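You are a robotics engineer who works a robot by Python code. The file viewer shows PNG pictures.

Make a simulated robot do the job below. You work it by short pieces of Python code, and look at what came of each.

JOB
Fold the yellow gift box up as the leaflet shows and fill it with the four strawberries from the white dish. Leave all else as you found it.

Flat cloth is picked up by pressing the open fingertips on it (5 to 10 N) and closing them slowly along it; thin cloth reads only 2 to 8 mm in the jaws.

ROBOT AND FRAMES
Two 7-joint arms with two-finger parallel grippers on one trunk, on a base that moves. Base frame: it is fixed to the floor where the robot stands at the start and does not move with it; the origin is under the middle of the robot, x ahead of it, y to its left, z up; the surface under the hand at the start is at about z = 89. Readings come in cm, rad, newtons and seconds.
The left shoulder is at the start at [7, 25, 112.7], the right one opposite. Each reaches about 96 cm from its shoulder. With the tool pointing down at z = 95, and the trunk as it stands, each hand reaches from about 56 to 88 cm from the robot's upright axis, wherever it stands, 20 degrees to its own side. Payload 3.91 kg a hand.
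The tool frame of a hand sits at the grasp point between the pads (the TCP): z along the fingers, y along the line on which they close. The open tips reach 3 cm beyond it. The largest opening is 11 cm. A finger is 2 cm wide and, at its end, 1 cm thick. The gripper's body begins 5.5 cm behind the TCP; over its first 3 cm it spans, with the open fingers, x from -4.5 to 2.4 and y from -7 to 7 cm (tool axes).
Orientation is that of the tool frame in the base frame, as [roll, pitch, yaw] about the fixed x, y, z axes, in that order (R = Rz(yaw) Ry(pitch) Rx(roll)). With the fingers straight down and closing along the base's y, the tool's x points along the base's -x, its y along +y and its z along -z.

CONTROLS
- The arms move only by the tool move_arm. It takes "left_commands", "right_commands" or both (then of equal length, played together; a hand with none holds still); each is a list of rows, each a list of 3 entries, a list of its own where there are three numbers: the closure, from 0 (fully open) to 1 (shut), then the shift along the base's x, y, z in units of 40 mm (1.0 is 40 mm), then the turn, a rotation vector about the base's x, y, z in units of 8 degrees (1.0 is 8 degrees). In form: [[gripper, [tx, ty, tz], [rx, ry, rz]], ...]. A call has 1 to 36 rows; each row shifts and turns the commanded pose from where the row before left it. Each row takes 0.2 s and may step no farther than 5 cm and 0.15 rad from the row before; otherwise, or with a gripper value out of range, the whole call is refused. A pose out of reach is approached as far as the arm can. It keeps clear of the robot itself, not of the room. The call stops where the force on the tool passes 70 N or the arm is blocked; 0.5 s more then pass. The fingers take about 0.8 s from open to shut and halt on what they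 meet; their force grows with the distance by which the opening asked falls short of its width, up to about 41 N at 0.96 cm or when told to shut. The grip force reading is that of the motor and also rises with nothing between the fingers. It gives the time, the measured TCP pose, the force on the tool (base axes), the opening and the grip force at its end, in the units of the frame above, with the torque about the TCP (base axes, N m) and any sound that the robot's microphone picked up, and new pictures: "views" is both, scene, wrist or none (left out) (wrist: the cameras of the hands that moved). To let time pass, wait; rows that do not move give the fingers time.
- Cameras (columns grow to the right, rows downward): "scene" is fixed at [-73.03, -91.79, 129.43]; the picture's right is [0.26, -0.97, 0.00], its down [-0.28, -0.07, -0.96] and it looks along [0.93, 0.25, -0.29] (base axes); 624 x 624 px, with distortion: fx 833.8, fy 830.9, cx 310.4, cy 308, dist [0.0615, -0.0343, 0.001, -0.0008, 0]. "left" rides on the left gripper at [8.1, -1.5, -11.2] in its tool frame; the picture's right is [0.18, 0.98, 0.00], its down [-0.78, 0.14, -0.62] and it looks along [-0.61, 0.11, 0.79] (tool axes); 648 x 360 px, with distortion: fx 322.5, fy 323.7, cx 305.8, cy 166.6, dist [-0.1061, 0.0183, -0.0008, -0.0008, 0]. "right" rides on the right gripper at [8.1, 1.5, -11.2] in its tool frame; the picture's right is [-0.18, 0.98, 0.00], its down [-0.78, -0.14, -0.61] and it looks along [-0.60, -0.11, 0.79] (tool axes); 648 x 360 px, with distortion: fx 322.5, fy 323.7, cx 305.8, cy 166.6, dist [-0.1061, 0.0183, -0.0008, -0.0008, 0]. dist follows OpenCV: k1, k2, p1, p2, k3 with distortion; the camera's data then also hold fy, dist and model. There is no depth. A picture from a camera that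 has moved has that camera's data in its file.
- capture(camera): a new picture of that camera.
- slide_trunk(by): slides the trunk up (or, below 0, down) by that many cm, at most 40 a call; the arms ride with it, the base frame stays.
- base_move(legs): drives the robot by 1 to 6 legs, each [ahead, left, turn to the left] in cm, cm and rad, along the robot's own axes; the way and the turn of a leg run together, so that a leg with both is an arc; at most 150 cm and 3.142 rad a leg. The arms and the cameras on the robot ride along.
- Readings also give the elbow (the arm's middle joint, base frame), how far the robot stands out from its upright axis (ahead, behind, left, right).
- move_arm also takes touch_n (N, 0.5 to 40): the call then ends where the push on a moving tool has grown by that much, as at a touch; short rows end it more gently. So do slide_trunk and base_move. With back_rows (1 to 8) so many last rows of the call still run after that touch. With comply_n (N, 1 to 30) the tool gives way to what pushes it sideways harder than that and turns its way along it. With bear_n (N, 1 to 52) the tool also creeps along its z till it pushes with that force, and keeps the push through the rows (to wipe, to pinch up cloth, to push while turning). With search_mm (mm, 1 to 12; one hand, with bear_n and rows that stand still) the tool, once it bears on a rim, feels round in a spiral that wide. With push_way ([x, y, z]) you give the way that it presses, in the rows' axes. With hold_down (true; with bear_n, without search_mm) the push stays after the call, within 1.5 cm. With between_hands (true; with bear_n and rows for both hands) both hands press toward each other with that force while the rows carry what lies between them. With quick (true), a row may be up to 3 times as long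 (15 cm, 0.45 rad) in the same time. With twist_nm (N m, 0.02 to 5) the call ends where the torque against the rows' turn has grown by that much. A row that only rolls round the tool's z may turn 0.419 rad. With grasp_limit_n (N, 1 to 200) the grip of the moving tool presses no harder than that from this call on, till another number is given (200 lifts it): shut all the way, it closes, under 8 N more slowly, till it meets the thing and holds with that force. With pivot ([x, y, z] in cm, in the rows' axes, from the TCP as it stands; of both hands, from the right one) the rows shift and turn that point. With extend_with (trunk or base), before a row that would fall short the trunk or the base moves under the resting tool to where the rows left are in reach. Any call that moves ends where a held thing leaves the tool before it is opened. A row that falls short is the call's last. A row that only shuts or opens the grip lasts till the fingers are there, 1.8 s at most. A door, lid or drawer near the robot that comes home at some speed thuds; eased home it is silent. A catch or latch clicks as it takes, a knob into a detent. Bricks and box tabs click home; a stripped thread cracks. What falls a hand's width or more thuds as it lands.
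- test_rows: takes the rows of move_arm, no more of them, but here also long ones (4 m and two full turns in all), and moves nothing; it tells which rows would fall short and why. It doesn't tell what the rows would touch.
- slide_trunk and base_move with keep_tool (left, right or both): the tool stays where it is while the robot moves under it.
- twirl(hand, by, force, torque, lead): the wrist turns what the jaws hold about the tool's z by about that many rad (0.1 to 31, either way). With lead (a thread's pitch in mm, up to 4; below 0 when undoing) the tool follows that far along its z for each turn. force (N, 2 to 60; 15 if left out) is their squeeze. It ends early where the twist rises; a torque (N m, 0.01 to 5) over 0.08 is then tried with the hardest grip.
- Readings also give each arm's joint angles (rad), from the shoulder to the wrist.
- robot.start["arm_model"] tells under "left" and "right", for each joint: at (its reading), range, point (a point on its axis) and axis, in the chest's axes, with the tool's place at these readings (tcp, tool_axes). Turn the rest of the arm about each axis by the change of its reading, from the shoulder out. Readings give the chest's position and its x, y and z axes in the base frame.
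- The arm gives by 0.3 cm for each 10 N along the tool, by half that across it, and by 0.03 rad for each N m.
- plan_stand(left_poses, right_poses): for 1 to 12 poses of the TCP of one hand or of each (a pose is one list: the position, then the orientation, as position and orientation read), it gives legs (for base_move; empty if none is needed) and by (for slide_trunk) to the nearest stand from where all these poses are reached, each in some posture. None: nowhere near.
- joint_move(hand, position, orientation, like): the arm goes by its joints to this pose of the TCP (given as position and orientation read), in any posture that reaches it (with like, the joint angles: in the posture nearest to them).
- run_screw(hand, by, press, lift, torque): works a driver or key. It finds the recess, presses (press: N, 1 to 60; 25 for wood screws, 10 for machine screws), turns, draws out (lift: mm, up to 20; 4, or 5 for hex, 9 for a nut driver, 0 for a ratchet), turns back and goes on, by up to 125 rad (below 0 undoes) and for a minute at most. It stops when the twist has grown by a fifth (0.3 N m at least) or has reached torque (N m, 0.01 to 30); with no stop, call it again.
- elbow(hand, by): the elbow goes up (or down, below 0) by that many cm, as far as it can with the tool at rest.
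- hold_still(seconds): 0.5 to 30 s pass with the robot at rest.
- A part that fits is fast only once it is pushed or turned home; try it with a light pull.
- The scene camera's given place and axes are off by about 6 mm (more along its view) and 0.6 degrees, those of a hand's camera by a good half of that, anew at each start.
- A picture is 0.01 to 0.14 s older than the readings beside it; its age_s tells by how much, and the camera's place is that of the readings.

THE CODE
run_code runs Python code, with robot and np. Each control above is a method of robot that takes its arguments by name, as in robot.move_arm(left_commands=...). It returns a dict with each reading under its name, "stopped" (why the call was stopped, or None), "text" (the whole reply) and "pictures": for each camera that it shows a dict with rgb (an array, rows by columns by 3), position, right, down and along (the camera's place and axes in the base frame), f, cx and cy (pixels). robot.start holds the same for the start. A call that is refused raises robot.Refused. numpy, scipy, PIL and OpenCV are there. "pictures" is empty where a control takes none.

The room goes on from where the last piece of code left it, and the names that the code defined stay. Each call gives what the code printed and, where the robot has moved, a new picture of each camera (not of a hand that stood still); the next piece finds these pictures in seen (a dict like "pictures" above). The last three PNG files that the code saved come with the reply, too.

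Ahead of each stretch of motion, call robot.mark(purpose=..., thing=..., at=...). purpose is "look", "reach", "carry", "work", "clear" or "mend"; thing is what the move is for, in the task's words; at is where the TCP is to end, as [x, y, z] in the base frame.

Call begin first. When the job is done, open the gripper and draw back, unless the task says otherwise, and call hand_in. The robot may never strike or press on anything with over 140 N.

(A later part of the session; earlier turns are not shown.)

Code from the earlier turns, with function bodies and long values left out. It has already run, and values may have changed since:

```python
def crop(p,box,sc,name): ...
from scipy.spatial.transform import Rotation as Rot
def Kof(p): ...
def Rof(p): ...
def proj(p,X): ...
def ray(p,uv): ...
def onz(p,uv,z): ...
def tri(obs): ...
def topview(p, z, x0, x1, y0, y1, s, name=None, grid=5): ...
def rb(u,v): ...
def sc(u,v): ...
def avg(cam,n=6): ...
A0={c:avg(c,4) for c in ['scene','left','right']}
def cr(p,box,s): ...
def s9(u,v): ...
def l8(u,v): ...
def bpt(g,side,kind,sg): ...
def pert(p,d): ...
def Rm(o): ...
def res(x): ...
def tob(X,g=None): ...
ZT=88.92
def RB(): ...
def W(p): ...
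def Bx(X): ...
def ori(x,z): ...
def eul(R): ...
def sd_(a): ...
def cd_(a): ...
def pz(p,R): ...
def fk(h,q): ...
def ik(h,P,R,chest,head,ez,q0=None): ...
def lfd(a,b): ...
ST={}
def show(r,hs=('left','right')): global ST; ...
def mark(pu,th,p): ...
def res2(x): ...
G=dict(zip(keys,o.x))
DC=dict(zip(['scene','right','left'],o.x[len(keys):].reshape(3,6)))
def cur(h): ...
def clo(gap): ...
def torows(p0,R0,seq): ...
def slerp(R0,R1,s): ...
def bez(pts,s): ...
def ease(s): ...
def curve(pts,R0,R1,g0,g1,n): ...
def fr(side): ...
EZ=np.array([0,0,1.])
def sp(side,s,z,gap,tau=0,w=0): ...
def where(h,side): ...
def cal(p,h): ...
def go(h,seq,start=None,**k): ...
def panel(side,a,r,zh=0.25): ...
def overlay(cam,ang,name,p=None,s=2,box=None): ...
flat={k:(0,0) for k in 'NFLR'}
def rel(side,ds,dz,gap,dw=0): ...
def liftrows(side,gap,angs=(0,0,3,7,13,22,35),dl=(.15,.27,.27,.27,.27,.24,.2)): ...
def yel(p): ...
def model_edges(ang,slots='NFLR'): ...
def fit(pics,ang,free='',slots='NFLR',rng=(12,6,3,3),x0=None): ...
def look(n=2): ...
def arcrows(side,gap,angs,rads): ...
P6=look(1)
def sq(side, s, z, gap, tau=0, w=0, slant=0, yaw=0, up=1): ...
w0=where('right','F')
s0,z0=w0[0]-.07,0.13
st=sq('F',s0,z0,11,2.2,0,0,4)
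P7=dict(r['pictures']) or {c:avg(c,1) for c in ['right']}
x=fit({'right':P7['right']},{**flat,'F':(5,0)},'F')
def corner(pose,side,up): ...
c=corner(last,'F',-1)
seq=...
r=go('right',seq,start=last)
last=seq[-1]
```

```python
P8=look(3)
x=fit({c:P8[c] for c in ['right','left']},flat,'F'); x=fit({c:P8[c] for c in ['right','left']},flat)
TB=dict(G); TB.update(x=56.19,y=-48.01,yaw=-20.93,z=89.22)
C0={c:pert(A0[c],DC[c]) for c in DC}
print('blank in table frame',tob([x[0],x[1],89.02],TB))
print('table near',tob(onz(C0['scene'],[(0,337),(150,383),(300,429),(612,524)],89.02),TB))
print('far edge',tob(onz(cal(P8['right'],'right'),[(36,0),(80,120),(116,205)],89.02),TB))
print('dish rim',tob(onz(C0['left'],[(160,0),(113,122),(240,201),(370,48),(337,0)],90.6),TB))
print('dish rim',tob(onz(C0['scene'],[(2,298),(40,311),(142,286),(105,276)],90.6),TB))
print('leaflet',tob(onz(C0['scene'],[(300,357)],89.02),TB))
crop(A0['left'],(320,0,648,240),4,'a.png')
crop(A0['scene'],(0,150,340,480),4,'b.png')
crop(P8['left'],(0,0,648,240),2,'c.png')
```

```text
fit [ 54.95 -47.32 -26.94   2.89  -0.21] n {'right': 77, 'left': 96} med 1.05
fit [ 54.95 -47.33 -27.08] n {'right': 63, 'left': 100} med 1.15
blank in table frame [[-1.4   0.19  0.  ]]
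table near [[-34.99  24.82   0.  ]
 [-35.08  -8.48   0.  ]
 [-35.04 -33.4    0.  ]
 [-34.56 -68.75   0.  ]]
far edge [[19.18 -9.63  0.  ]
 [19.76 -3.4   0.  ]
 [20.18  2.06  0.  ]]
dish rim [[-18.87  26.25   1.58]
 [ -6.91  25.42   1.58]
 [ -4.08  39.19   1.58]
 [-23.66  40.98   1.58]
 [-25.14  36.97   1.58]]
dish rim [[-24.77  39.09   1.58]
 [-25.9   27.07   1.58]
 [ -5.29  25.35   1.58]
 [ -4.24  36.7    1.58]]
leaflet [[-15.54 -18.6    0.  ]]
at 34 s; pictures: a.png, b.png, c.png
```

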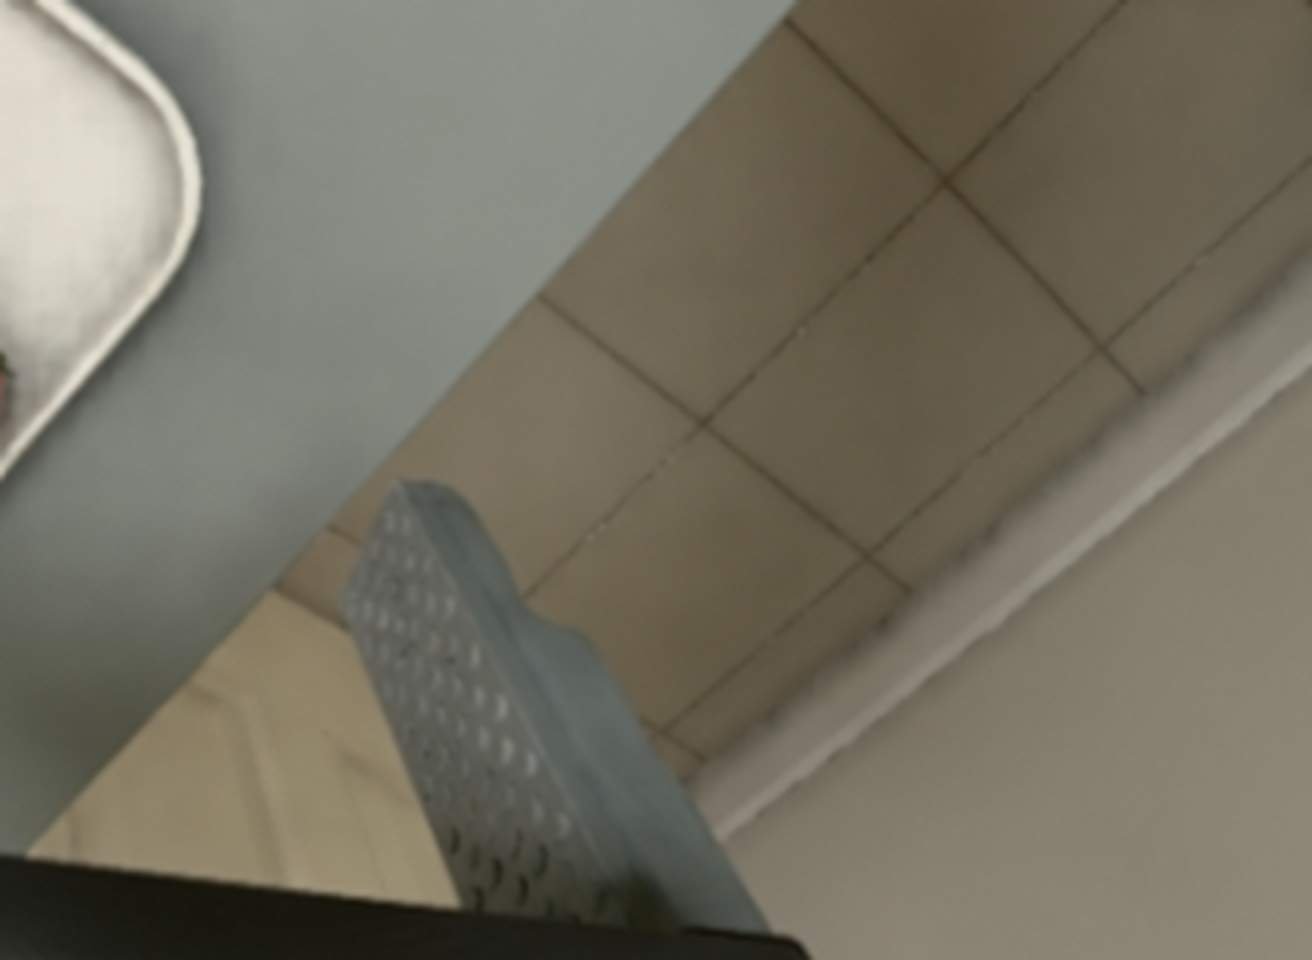

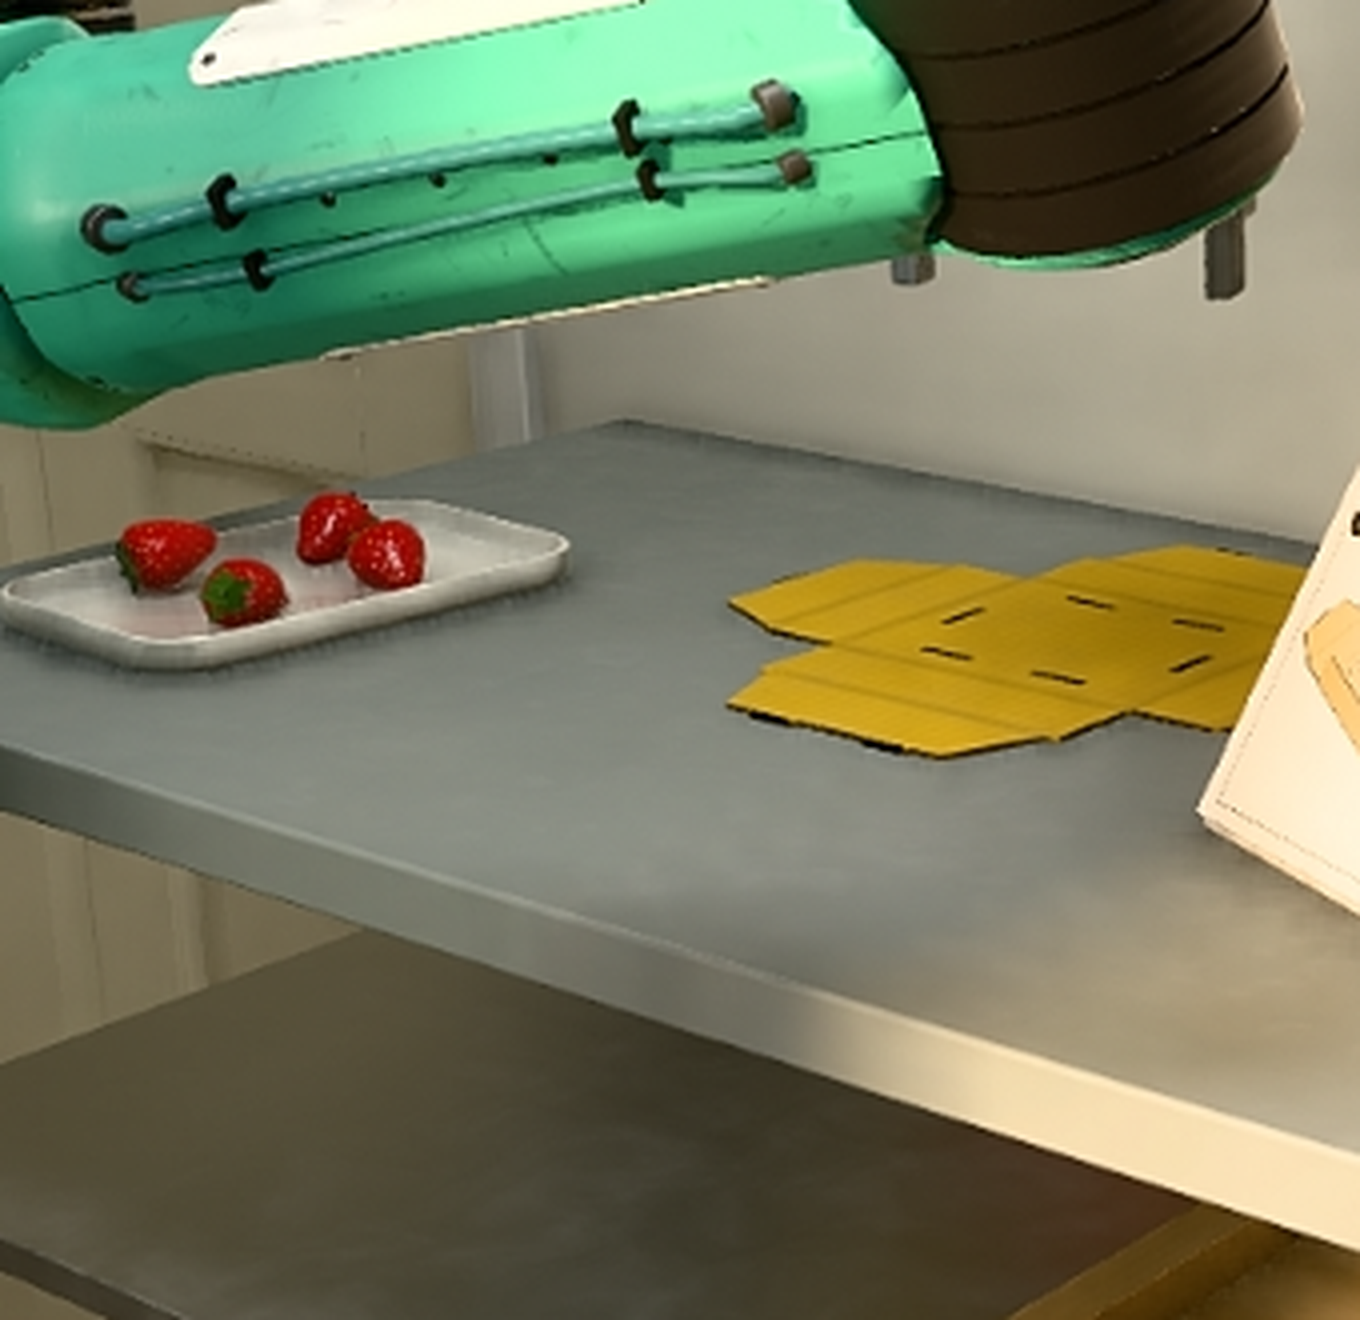

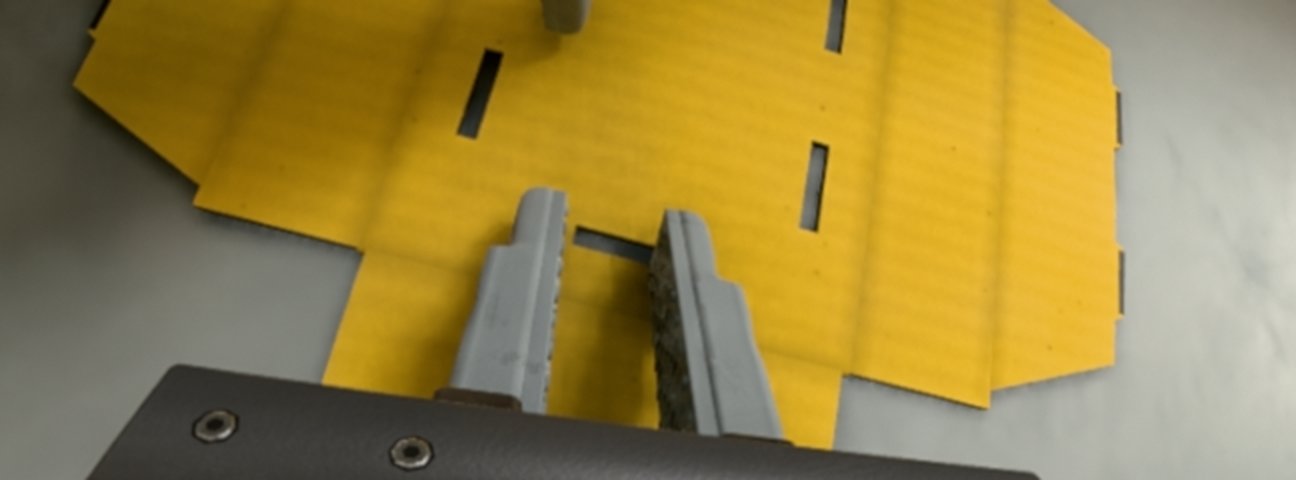

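```python
G['x'],G['y'],G['yaw']=x[:3]
UT=Rot.from_euler('z',TB['yaw'],degrees=True).as_matrix()
robot.mark(purpose='carry',thing='gift box blank (slide it to the front edge of the table)',at=[float(v) for v in np.array(ST['left_position'])+UT@[-11,0,0]])
r=robot.base_move(legs=[[-11,0,0]]); show(r); print(r['robot x, y, heading'])
P9=look(2)
d=UT@[-11,0,0]
x=fit({c:P9[c] for c in ['right','left']},flat,x0=[G['x']+d[0],G['y']+d[1],G['yaw']],rng=(25,12,6,3,3)); print(tob([x[0],x[1],89.02],TB))
crop(P9['left'],(0,0,648,240),2,'c.png')
```

```text
t 35.8 stopped None
  left B [-10.71   7.43   3.02] F [-0.98 -0.5  17.6 ] T [-0.35  0.03 -0.02] gap 2.2 grip 0.0 elb [-40.94  45.87  10.83]
  right B [-1.72 -0.13  3.99] F [-0.22 -0.45  0.1 ] T [ 0.01 -0.03 -0.02] gap 10.99 grip 0.0 elb [-30.55 -18.96  24.69]
[-13.92, -5.78, -0.373]
fit [ 44.87 -42.9  -29.28] n {'right': 14, 'left': 14} med 0.54
[[-12.4    0.73   0.  ]]
at 36 s; pictures: scene, right, left, c.png
```

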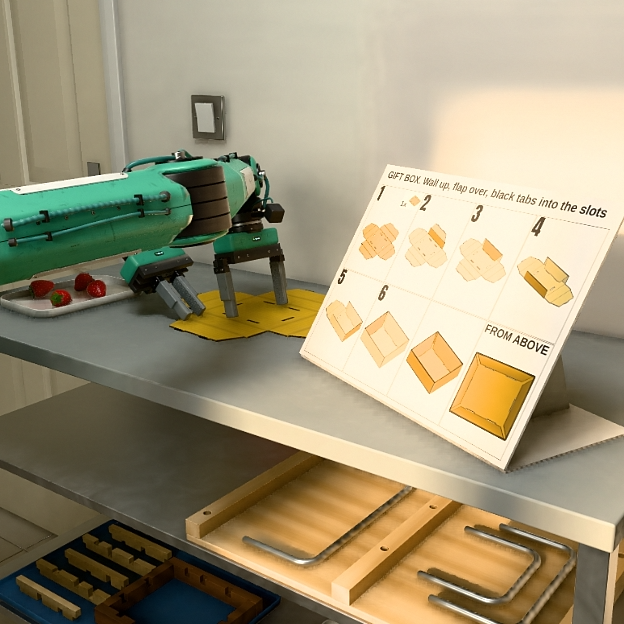

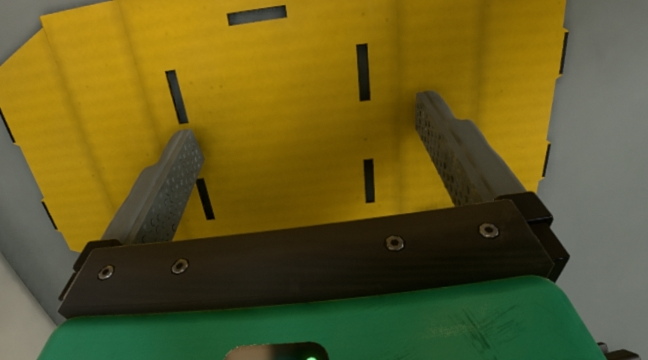

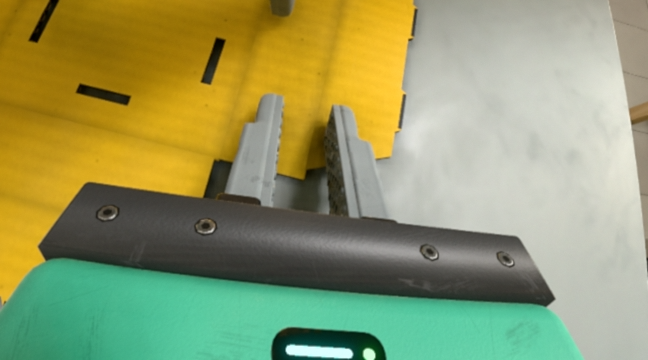

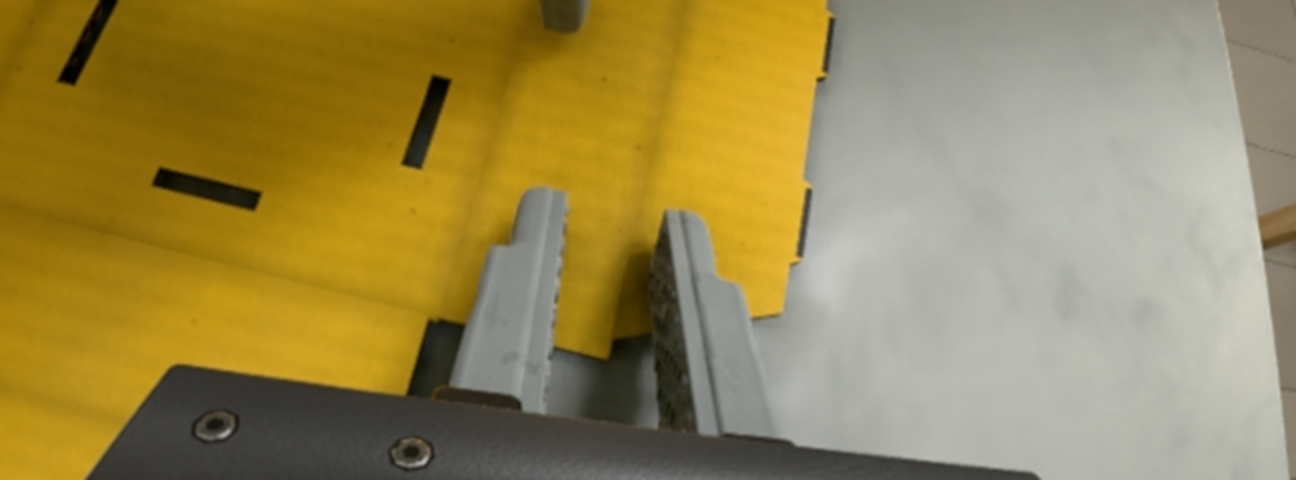

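```python
x=fit({c:P9[c] for c in ['right','left']},flat,rng=(25,12,6,3,3)); print(tob([x[0],x[1],89.02],TB))
for c in ['right','left']: fit({c:P9[c]},flat,x0=x)
G['x'],G['y'],G['yaw']=x[:3]
print('front edge',tob(onz(cal(P9['left'],'left'),[(608,0),(631,120),(646,230)],89.02),TB))
def bypoint(pt,Rb,loc,gap): return (np.array(pt,float)-Rb@np.array(loc,float),RB()@Rb,gap)
def rz(a): return Rot.from_euler('z',a,degrees=True).as_matrix()
def ry(a): return Rot.from_euler('y',a,degrees=True).as_matrix()
def rx(a): return Rot.from_euler('x',a,degrees=True).as_matrix()
Bv=RB().T@ori([0,-1,0],[0,0,-1]); print(Bv)
BhL=rx(-50)@Bv
RLk=rz(14)@ry(3)@BhL; RRk=ry(2.8)@Bv
def hookL(z,du=.5): return bypoint([G['A']+du,8.9,z],RLk,[-1,-5.5,3],11)
def hookR(z,du=.5): return bypoint([G['A']+du,-9.45,z],RRk,[0,-5.5,3],11)
print(hookL(0)[0],hookL(0)[0]+RLk@[-1,5.5,3],hookR(0)[0],hookR(0)[0]+RRk@[0,5.5,3])
pl,Rl=cur('left'); pr,Rr=cur('right')
a=hookL(.7); b=hookR(.7)
sL=[(pl+[0,0,.9],Rl,2.2)]+curve([pl+[0,0,.9],pl+[0,0,2.5],a[0]+[0,0,1.5],a[0]],Rl,a[1],2.2,11,7)
sR=curve([pr,pr+[0,0,1.5],b[0]+[0,0,1.5],b[0]],Rr,b[1],11,11,8)
print(robot.test_rows(left_commands=torows(pl,Rl,sL+[hookL(0)]),right_commands=torows(pr,Rr,sR+[hookR(0)]))['text'])
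def chest():
    return np.array(ST['chest position']),ST['robot x, y, heading'][2]
def armcheck(h,pose,ez=None):
    c,hd=chest(); ez=ST[h+'_elbow'][2]-c[2] if ez is None else ez
    q,e,pts=ik(h,W(pose[0]),pose[1],c,hd,ez,np.array(ST[h+'_joint angles'])); T=tob(pts,TB)
    cam=tob(W(pose[0])+pose[1]@[8.1,0,-11.2],TB)[0]
    print(h,q,'err',round(e,2),'elbow',T[3],'wrist',T[5],'leaflet: forearm',round(lfd(T[3],T[5]),1),'hand',round(lfd(T[5],tob(W(pose[0]),TB)[0]),1),'cam',round(lfd(cam,cam),1))
armcheck('right',b); armcheck('left',a)
```

```text
fit [ 54.68 -47.17 -27.26] n {'right': 94, 'left': 36} med 1.21
[[-1.71  0.24  0.  ]]
fit [ 54.74 -47.16 -27.63] n {'right': 101} med 0.97
fit [ 54.53 -47.17 -27.48] n {'left': 56} med 0.92
front edge [[-34.14  -8.11   0.  ]
 [-34.22   2.05   0.  ]
 [-34.33   9.64   0.  ]]
[[-0. -1.  0.]
 [-1. -0.  0.]
 [ 0.  0. -1.]]
[1.3  9.21 2.98] [-3.76  6.24  0.58] [ 1.55 -9.45  3.27] [-4.09 -9.45  0.54]
every row is in reach
right [ 1.6   0.33 -1.7   0.74  1.71 -1.56 -1.07] err 0.0 elbow [-35.16 -21.84  24.59] wrist [-0.29 -9.42 22.84] leaflet: forearm 12.1 hand 15.0 cam 8.2
left [ 1.2  -0.05 -0.55  0.62 -1.86  1.35 -1.06] err 0.0 elbow [-35.31  36.07  10.73] wrist [-0.72 23.77 15.77] leaflet: forearm 46.1 hand 31.6 cam 36.1
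at 36 s; pictures: scene
```

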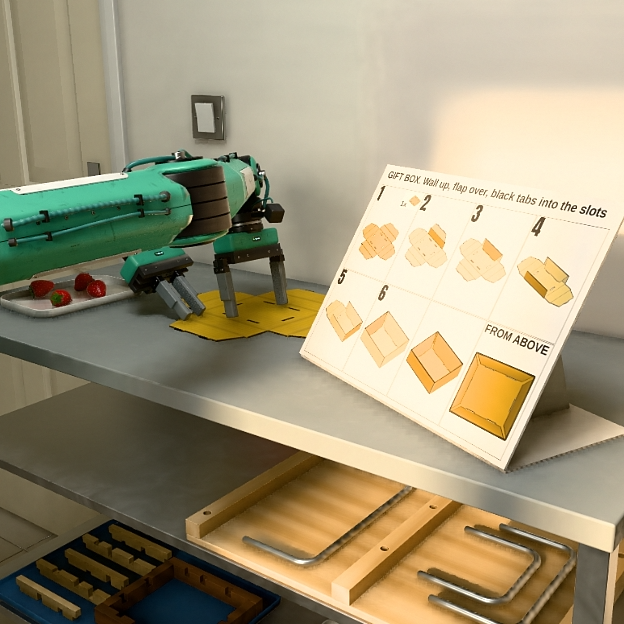

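```python
mark('mend','far inner corners of the gift box blank',a[0])
r=go('left',[(pl+[0,0,1.4],Rl,4)])
r=robot.elbow(hand='left',by=10); show(r)
pl,Rl=cur('left'); pr,Rr=cur('right')
sL=curve([pl,pl+[2,0,1],a[0]+[0,0,1.2],a[0]],Rl,a[1],4,11,7)
sR=curve([pr,pr+[0,-1,1.5],b[0]+[0,0,1.2],b[0]],Rr,b[1],11,11,7)
r=robot.move_arm(left_commands=torows(pl,Rl,sL),right_commands=torows(pr,Rr,sR)); show(r)
def pt(h,loc): p,R=cur(h); return p+RB().T@R@np.array(loc,float)
print(pt('left',[-1,-5.5,3]),pt('left',[-1,5.5,3]),pt('right',[0,-5.5,3]),pt('right',[0,5.5,3]))
```

```text
t 36.9 stopped None
  left B [-10.3    7.35   4.44] F [0.89 0.23 0.1 ] T [-0.04 -0.02  0.01] gap 4.0 grip 0.1 elb [-39.98  45.94  11.65]
  right B [-1.2  -0.07  3.92] F [-0.01  0.45  0.3 ] T [-0.01  0.03 -0.01] gap 10.99 grip 0.0 elb [-29.95 -18.74  24.95]
  >> left joints allow a turn about the tool's z of: [2.094, -4.712]
t 38.2 stopped None
  left B [-10.3    7.38   4.42] F [ 0.76 -0.17  0.1 ] T [ 0.   -0.01  0.  ] gap 4.0 grip 0.0 elb [-39.02  47.4   21.32]
  right B [-1.19 -0.05  3.91] F [-0.13 -0.4  -0.5 ] T [-0.01  0.    0.  ] gap 10.99 grip 0.0 elb [-30.06 -18.77  24.86]
t 40.8 stopped None
  left B [1.2  9.44 3.72] F [0.4  0.32 0.  ] T [-0.01  0.02 -0.01] gap 11.02 grip 0.1 elb [-36.3   38.24  19.77]
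  right B [ 1.27 -9.58  4.03] F [-0.31 -0.05 -0.5 ] T [-0.02 -0.01  0.01] gap 10.99 grip 0.1 elb [-30.92 -27.22  23.57]
  >> left joints allow a turn about the tool's z of: [1.92, -4.363]
  >> right joints allow a turn about the tool's z of: [4.014, -1.92]
[6.81 9.12 0.76] [-3.86  6.48  1.3 ] [ 6.64 -9.6   0.8 ] [-4.35 -9.58  1.26]
at 41 s; pictures: scene, right, left
```

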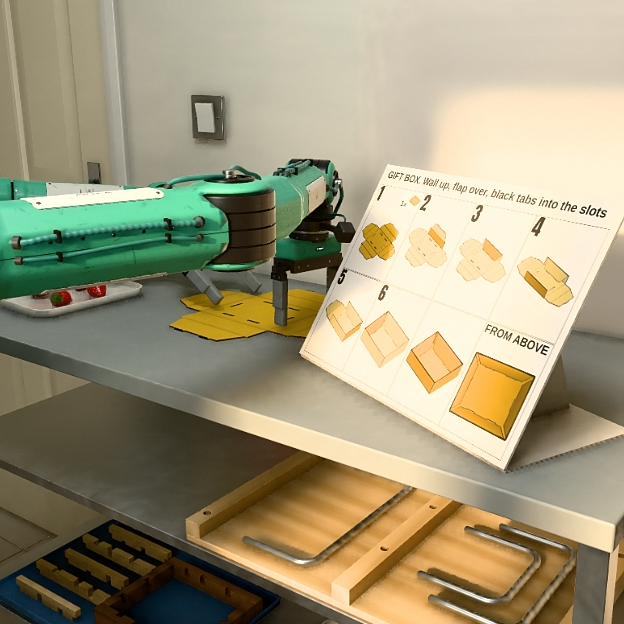

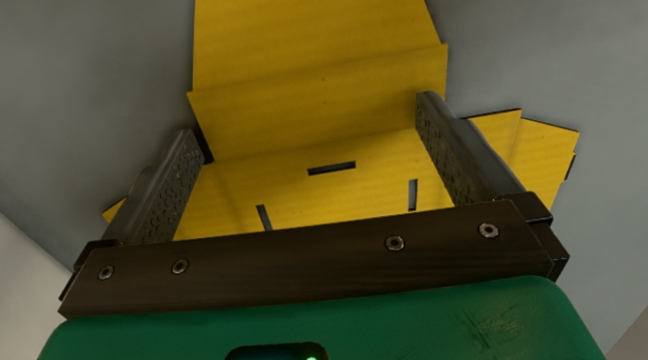

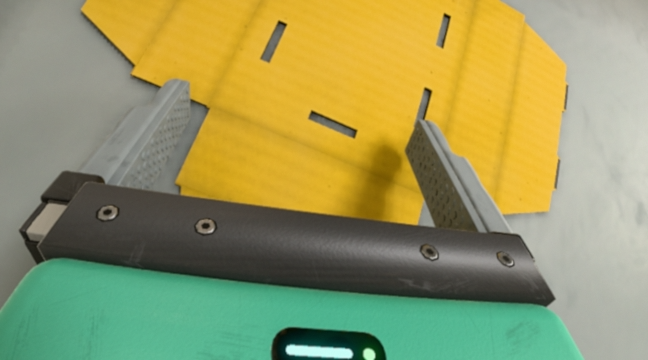

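```python
Z3=[0,0,0]
def rw(gap,d): return [clo(gap),[float(v) for v in RB()@np.array(d,float)/4],Z3]
r=robot.move_arm(left_commands=[rw(11,[0,-.1,-.45])]+[rw(11,Z3)]*2,right_commands=[rw(11,[.15,0,-.45])]+[rw(11,Z3)]*2,bear_n=2.5,push_way=[0,0,-1]); show(r)
hl,hr=pt('left',[-1,-5.5,3]),pt('right',[0,-5.5,3]); print(hl,hr)
def TW(u,v): return np.array([TB['x'],TB['y'],ZT])+UT@[u,v,0]
def dragrows(c1,yaw1,n):
    out={}
    for h,h0,hb in [('left',pt('left',[-1,-5.5,3]),[G['A'],8.9,0]),('right',pt('right',[0,-5.5,3]),[G['A'],-9.0,0])]:
        d=c1+rz(yaw1)@np.array(hb)-W(h0); d[2]=0; e=np.diff([ease(s) for s in np.linspace(0,1,n+1)])
        dy=(yaw1-G['yaw']) if h=='right' else 0
        out[h+'_commands']=[[0,[float(v) for v in d*k/4],[0,0,float(dy*k/8)]] for k in e]
    return out
if max(hl[2],hr[2])<.3:
    c1=TW(-12,2.0)
    robot.mark(purpose='carry',thing='gift box blank (slide it to the front edge of the table)',at=[float(v) for v in TW(-11,-7)+[0,0,3.3]])
    r=robot.move_arm(**dragrows(c1,-22.5,9),bear_n=2.5,push_way=[0,0,-1]); show(r)
    P10=look(1)
    x=fit({c:P10[c] for c in ['right','left']},flat,x0=[c1[0],c1[1],-22.5],rng=(25,12,6,3,3)); print(tob([x[0],x[1],89.02],TB))
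```

```text
t 41.6 stopped None
  left B [1.15 9.23 2.98] F [-0.36  0.26  2.5 ] T [-0.01 -0.09  0.06] gap 11.01 grip 0.1 elb [-36.14  37.87  19.45]
  right B [ 1.37 -9.43  3.42] F [ 0.13 -0.04  1.6 ] T [ 0.01 -0.13  0.  ] gap 10.99 grip 0.0 elb [-30.86 -27.1   23.13]
  >> left joints allow a turn about the tool's z of: [1.92, -4.363]
  >> right joints allow a turn about the tool's z of: [4.014, -1.92]
[6.77 8.92 0.04] [ 6.74 -9.43  0.19]
t 43.8 stopped None
  left B [-10.3   10.29   3.02] F [ 2.11 -0.38  3.8 ] T [-0.02 -0.27 -0.05] gap 11.02 grip 0.5 elb [-39.9   49.9   21.18]
  right B [-8.71 -7.93  3.29] F [ 2.87 -0.55  3.2 ] T [-0.03 -0.31 -0.06] gap 10.99 grip 0.2 elb [-33.68 -35.28  22.4 ]
  >> left joints allow a turn about the tool's z of: [2.269, -4.712]
  >> right joints allow a turn about the tool's z of: [3.665, -2.094]
fit [ 45.81 -41.72 -21.89] n {'right': 86, 'left': 98} med 0.74
[[-11.94   2.17   0.  ]]
at 44 s; pictures: scene, right, left
```

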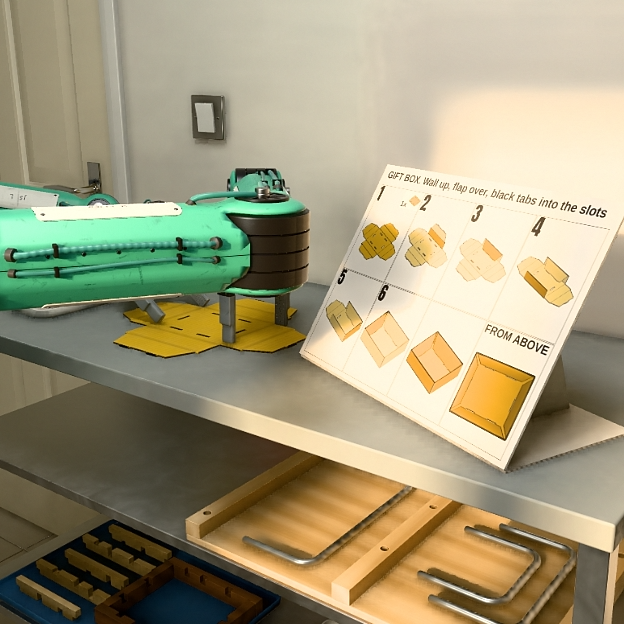

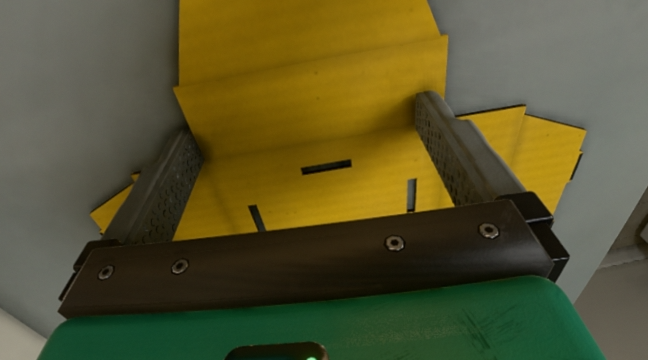

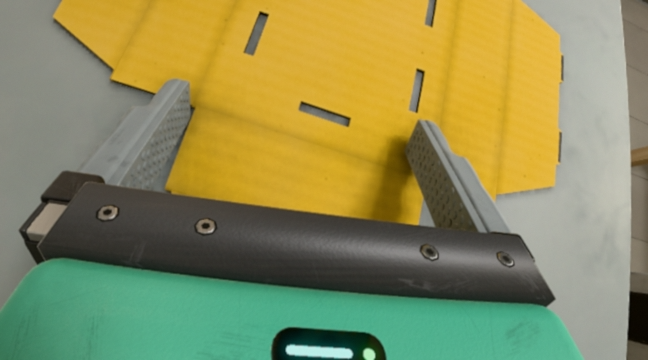

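```python
G['x'],G['y'],G['yaw']=x[:3]
fe=tob(onz(cal(P10['left'],'left'),[(620,0),(629,120),(630,280)],89.02),TB); print('front edge',fe)
print(tob(onz(cal(P10['right'],'right'),[(647,185),(578,300)],89.02),TB))
c1=TW(fe[:,0].mean()+15-3.0,2.0)
robot.mark(purpose='carry',thing='gift box blank (slide it to the front edge of the table)',at=[float(v) for v in TW(-21.3,-7)+[0,0,3.3]])
r=robot.move_arm(**dragrows(c1,-21.4,8),bear_n=2.5,push_way=[0,0,-1]); show(r)
P11=look(1)
x=fit({c:P11[c] for c in ['right','left']},flat,x0=[c1[0],c1[1],-21],rng=(25,12,6,3,3)); print(tob([x[0],x[1],89.02],TB))
G['x'],G['y'],G['yaw']=x[:3]
x=fit({c:P11[c] for c in ['right','left']},flat,'N')
```

```text
front edge [[-34.23 -10.3    0.  ]
 [-34.23   1.06   0.  ]
 [-34.25  12.62   0.  ]]
[[-34.15   3.14   0.  ]
 [-34.53  19.08   0.  ]]
t 45.8 stopped None
  left B [-9.56  9.45  3.01] F [3.23 0.54 3.2 ] T [ 0.04 -0.29  0.08] gap 11.02 grip 0.0 elb [-27.3   56.19  24.37]
  right B [-9.1  -9.17  3.16] F [ 2.25 -1.04  4.  ] T [-0.05 -0.34  0.02] gap 10.99 grip 0.1 elb [-30.58 -39.26  21.69]
  >> left joints allow a turn about the tool's z of: [2.618, -5.061]
  >> right joints allow a turn about the tool's z of: [3.491, -2.443]
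fit [ 36.34 -37.88 -20.46] n {'right': 93, 'left': 89} med 0.76
[[-22.16   2.37   0.  ]]
fit [ 36.34 -37.9  -20.44   1.61  -1.68] n {'right': 92, 'left': 87} med 0.76
at 46 s; pictures: scene, right, left
```

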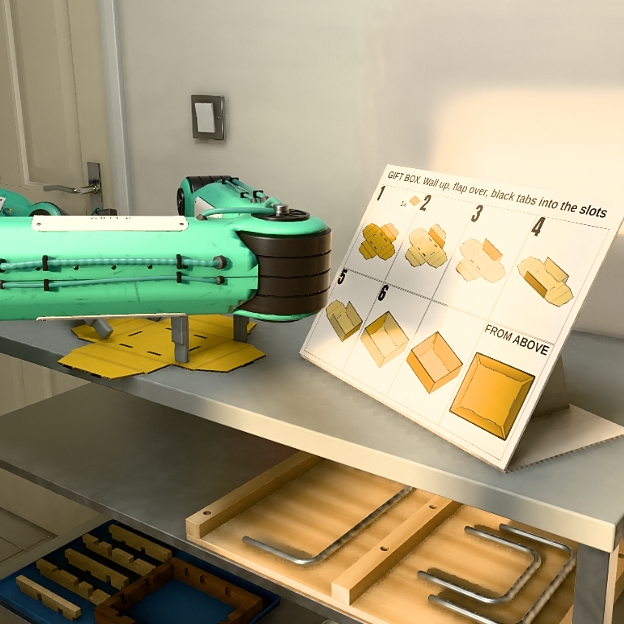

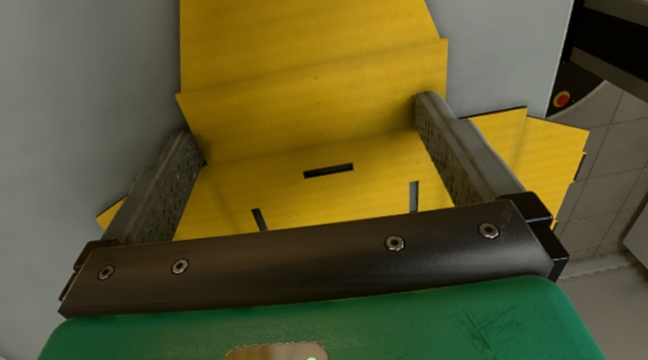

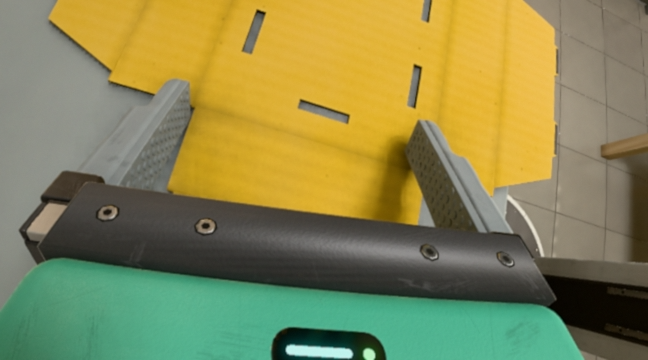

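```python
def sl(side,s,z,gap,tau=0,w=0):
    # pose by the back corner of the inner (leading) fingertip
    return sp(side,s+(gap+1)*cd_(tau),z-(gap+1)*sd_(tau),gap,tau,w)
pl,Rl=cur('left'); pr,Rr=cur('right')
a=bypoint([-4.6,8.1,.9],BhL,[-1,0,3],0.0)
b=sl('N',9.7,-.3,2.7,28)
n=12
sL=[(pl+[.3,0,.9],Rl,11)]+curve([pl+[.3,0,.9],pl+[0,0,2.5],a[0]+[0,0,1.2],a[0]],Rl,a[1],11,0.15,n)
sR=[(pr+[.3,0,.9],Rr,11)]+curve([pr+[.3,0,.9],pr+[-2,0,5],b[0]+[-1,0,10],b[0]],Rr,b[1],11,2.7,n)
for p,R,g in sR: print(p+RB().T@R@[0,g/2+1,3],p+RB().T@R@[0,-g/2-1,3])
t=robot.test_rows(left_commands=torows(pl,Rl,sL),right_commands=torows(pr,Rr,sR))['text']; print(t)
armcheck('right',b)
if 'every row' in t:
    mark('reach','near long wall of the gift box',b[0])
    r=robot.move_arm(left_commands=torows(pl,Rl,sL),right_commands=torows(pr,Rr,sR)); show(r)
    mark('work','floor of the gift box (hold it down)',a[0]-[0,0,.6])
    r=robot.move_arm(left_commands=[rw(.15,[0,0,-.4])]+[rw(.15,Z3)]*3,bear_n=24,push_way=[0,0,-1],hold_down=True); show(r); print(pt('left',[-1,0,3])); where('right','N')
    overlay('right',flat,'a.png')
```

```text
[-5.4  -9.03  1.27] [ 7.59 -9.42  0.86]
[-5.36 -8.98  1.71] [ 6.74 -9.33  1.65]
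[-5.82 -8.71  2.3 ] [ 5.37 -9.01  2.65]
[-6.93 -8.12  2.96] [ 3.34 -8.36  3.72]
[-8.69 -7.18  3.57] [ 0.64 -7.38  4.72]
[-10.96  -5.95   4.01] [-2.58 -6.11  5.49]
[-13.45  -4.56   4.16] [-6.05 -4.67  5.88]
[-15.85  -3.16   3.91] [-9.41 -3.24  5.77]
[-17.81  -1.93   3.22] [-12.33  -1.98   5.12]
[-19.12  -0.98   2.12] [-14.57  -1.01   3.96]
[-20.01  -0.36   0.61] [-15.74  -0.38   2.55]
[-20.34  -0.07  -1.04] [-16.13  -0.08   1.05]
[-20.24   0.    -2.51] [-16.09  -0.    -0.3 ]
right hand would fall short: row 11, 12 (row 11: joint 4 at its end (1 is at the shoulder); short by 0.4 cm and 0.017 rad; the last pose is in reach with the trunk moved by 5.0 cm; with extend_with the robot looks for a place from which the rows are in reach)
right [ 1.52  0.63 -1.75  2.51  0.93 -1.64  0.31] err 0.95 elbow [-40.22 -32.92  21.53] wrist [-49.74   2.7   17.85] leaflet: forearm 25.6 hand 33.7 cam 36.0
at 46 s; pictures: scene
```

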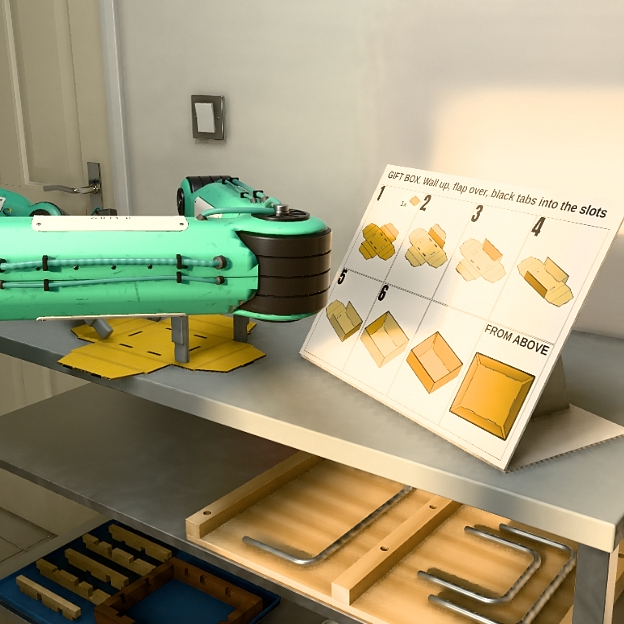

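```python
b=sl('N',9.4,-.4,2.7,20)
sR=[(pr+[.3,0,.9],Rr,11)]+curve([pr+[.3,0,.9],pr+[-2,0,5],b[0]+[0,0,9],b[0]],Rr,b[1],11,2.7,n)
t=robot.test_rows(left_commands=torows(pl,Rl,sL),right_commands=torows(pr,Rr,sR))['text']; print(t)
armcheck('right',b); armcheck('right',sl('N',7.8,-1.3,2.7,28))
if 'every row' in t:
    mark('reach','near long wall of the gift box',b[0])
    r=robot.move_arm(left_commands=torows(pl,Rl,sL),right_commands=torows(pr,Rr,sR)); show(r)
    mark('work','floor of the gift box (hold it down)',a[0]-[0,0,.6])
    r=robot.move_arm(left_commands=[rw(.15,[0,0,-.4])]+[rw(.15,Z3)]*3,bear_n=24,push_way=[0,0,-1],hold_down=True); show(r); print(pt('left',[-1,0,3])); where('right','N')
    overlay('right',flat,'a.png')
```

```text
every row is in reach
right [ 1.51  0.67 -1.67  2.48  1.09 -1.6   0.23] err 0.0 elbow [-41.15 -34.25  21.59] wrist [-47.69   2.16  19.37] leaflet: forearm 26.0 hand 33.3 cam 34.6
right [ 1.52  0.66 -1.78  2.49  0.88 -1.59  0.29] err 0.0 elbow [-40.78 -33.74  21.59] wrist [-48.76   2.15  16.92] leaflet: forearm 25.9 hand 32.2 cam 34.0
t 49.6 stopped None
  left B [-4.52  9.76  3.51] F [ 0.67 -0.07 -0.7 ] T [-0.    0.03  0.03] gap 0.02 grip 32.1 elb [-16.74  58.46  24.28]
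  right B [-18.82   0.04   1.75] F [-0.77 -0.5   0.1 ] T [ 0.01 -0.02  0.01] gap 2.56 grip 0.0 elb [-19.34 -36.23  20.16]
  >> left joints allow a turn about the tool's z of: [2.443, -5.236]
  >> right joints allow a turn about the tool's z of: [2.967, -3.665]
t 50.5 stopped None
  left B [-4.64  9.71  2.89] F [-2.54 -0.63 24.3 ] T [-0.44  0.07  0.01] gap 0.02 grip 31.4 elb [-16.83  58.02  23.53]
  right B [-18.98   0.01   1.65] F [-1.39  0.01  0.4 ] T [-0.02  0.03  0.  ] gap 2.56 grip 0.2 elb [-19.72 -36.75  20.13]
  >> left joints allow a turn about the tool's z of: [2.443, -5.236]
[-4.64  7.99  0.23]
  outer pad edge s,z,w [12.8 -1.6  0. ] inner [10.38 -0.76] tau 19.34
at 51 s; pictures: scene, right, left, a.png
```

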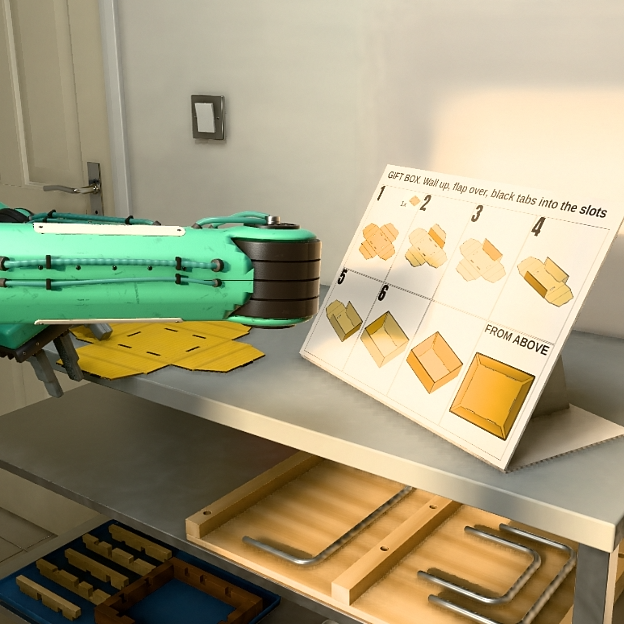

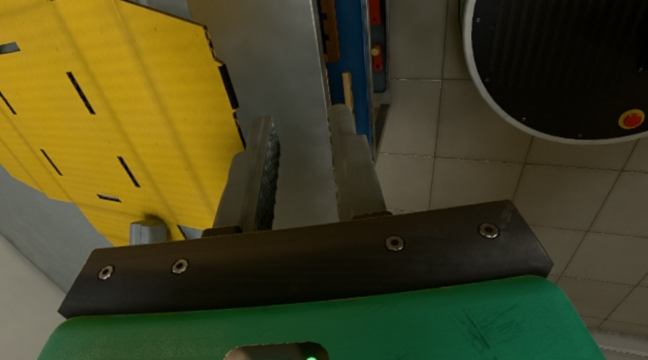

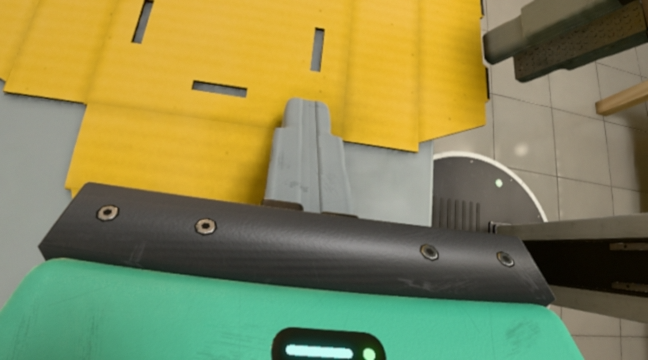

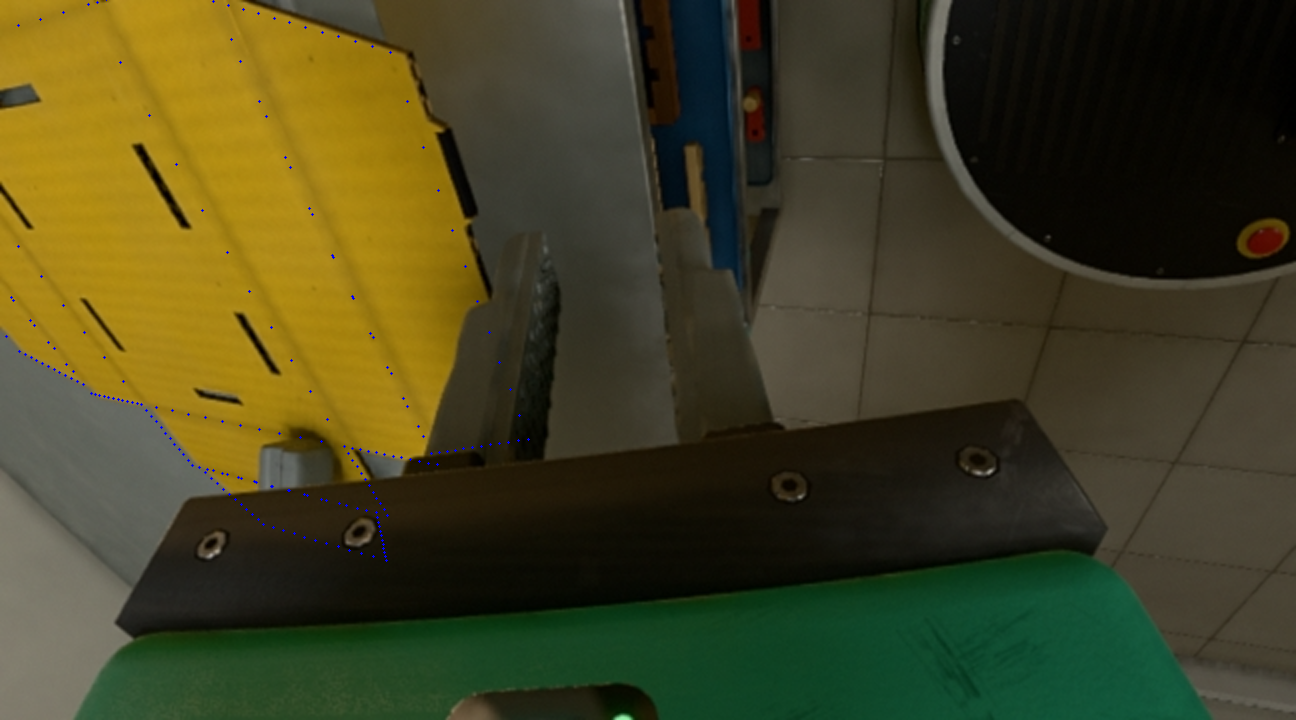

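```python
def ramp(side,phi,tau,ins=1.6,gap=2.7,w=0,rho=8.6,z0=.1):
    return sl(side,rho*cd_(phi)-ins*sd_(tau),z0+rho*sd_(phi)-ins*cd_(tau),gap,tau,w)
seq=[sl('N',8.7,-1.3,2.7,23),ramp('N',0,28),ramp('N',4,30),ramp('N',10,32),ramp('N',17,33),ramp('N',25,33)]
mark('work','near long wall of the gift box (wall up)',seq[-1][0])
r=go('right',seq); where('right','N'); last=seq[-1]
Q=look(1); x=fit({c:Q[c] for c in ['right','left']},{**flat,'N':(20,10)},'N',rng=(20,12,6,3,3))
overlay('right',{**flat,'N':x[3:]},'a.png',Q['right'])
```

```text
t 51.9 stopped None
  left B [-4.55  9.73  2.83] F [-0.74  1.11 22.5 ] T [-0.37  0.07 -0.02] gap 0.02 grip 31.7 elb [-16.88  58.69  23.54]
  right B [-17.74  -0.15   1.11] F [-5.53 -2.06 -0.2 ] T [-0.01 -0.   -0.02] gap 2.77 grip 0.0 elb [-19.36 -35.99  19.4 ]
  >> right hand out of reach, approached as far as the arm can: row 4 (row 4: joint 4 at its end (1 is at the shoulder); short by 0.4 cm and 0.017 rad)
  >> right joints allow a turn about the tool's z of: [3.142, -4.014]
  outer pad edge s,z,w [10.99 -2.18 -0.15] inner [ 8.61 -0.75] tau 30.92
fit [ 36.38 -37.81 -18.31   2.    59.79] n {'right': 69, 'left': 54} med 0.45
at 52 s; pictures: scene, right, a.png
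```

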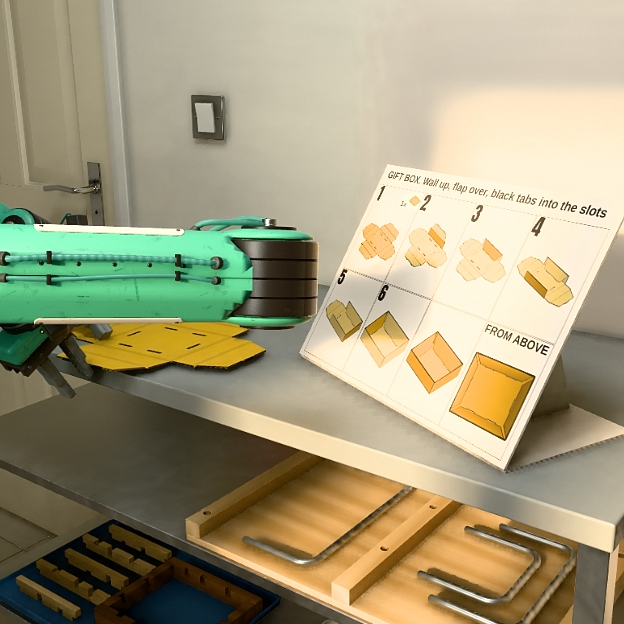

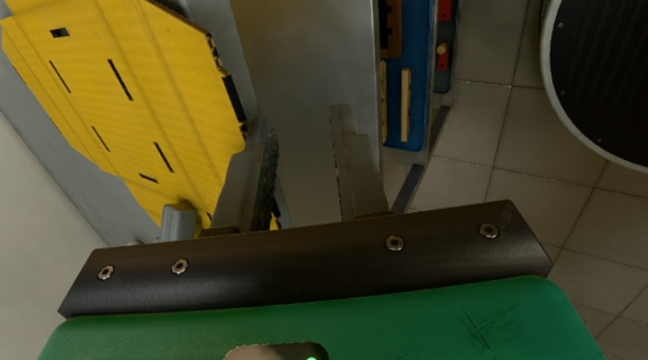

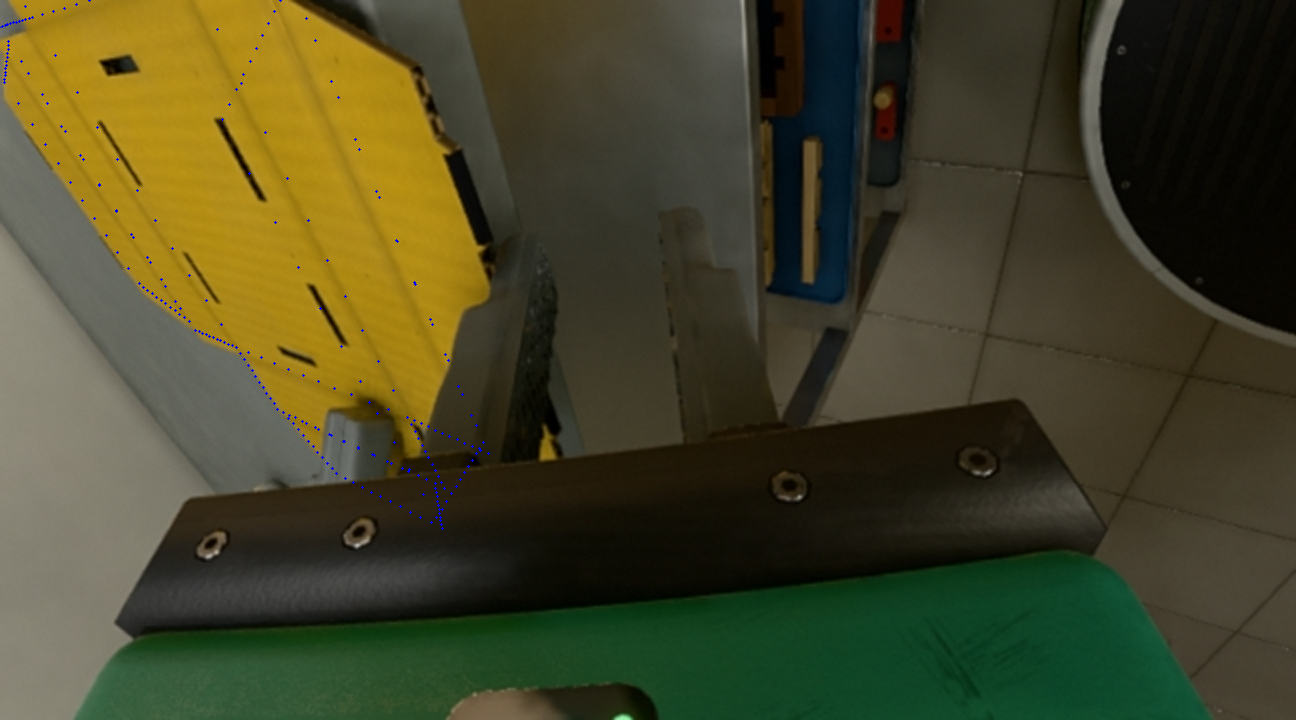

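```python
crop(Q['scene'],(0,290,290,410),5,'a.png')
overlay('left',flat,'b.png',Q['left'])
crop(Q['right'],(0,0,330,250),4,'c.png')
```

```text
at 52 s; pictures: a.png, b.png, c.png
```

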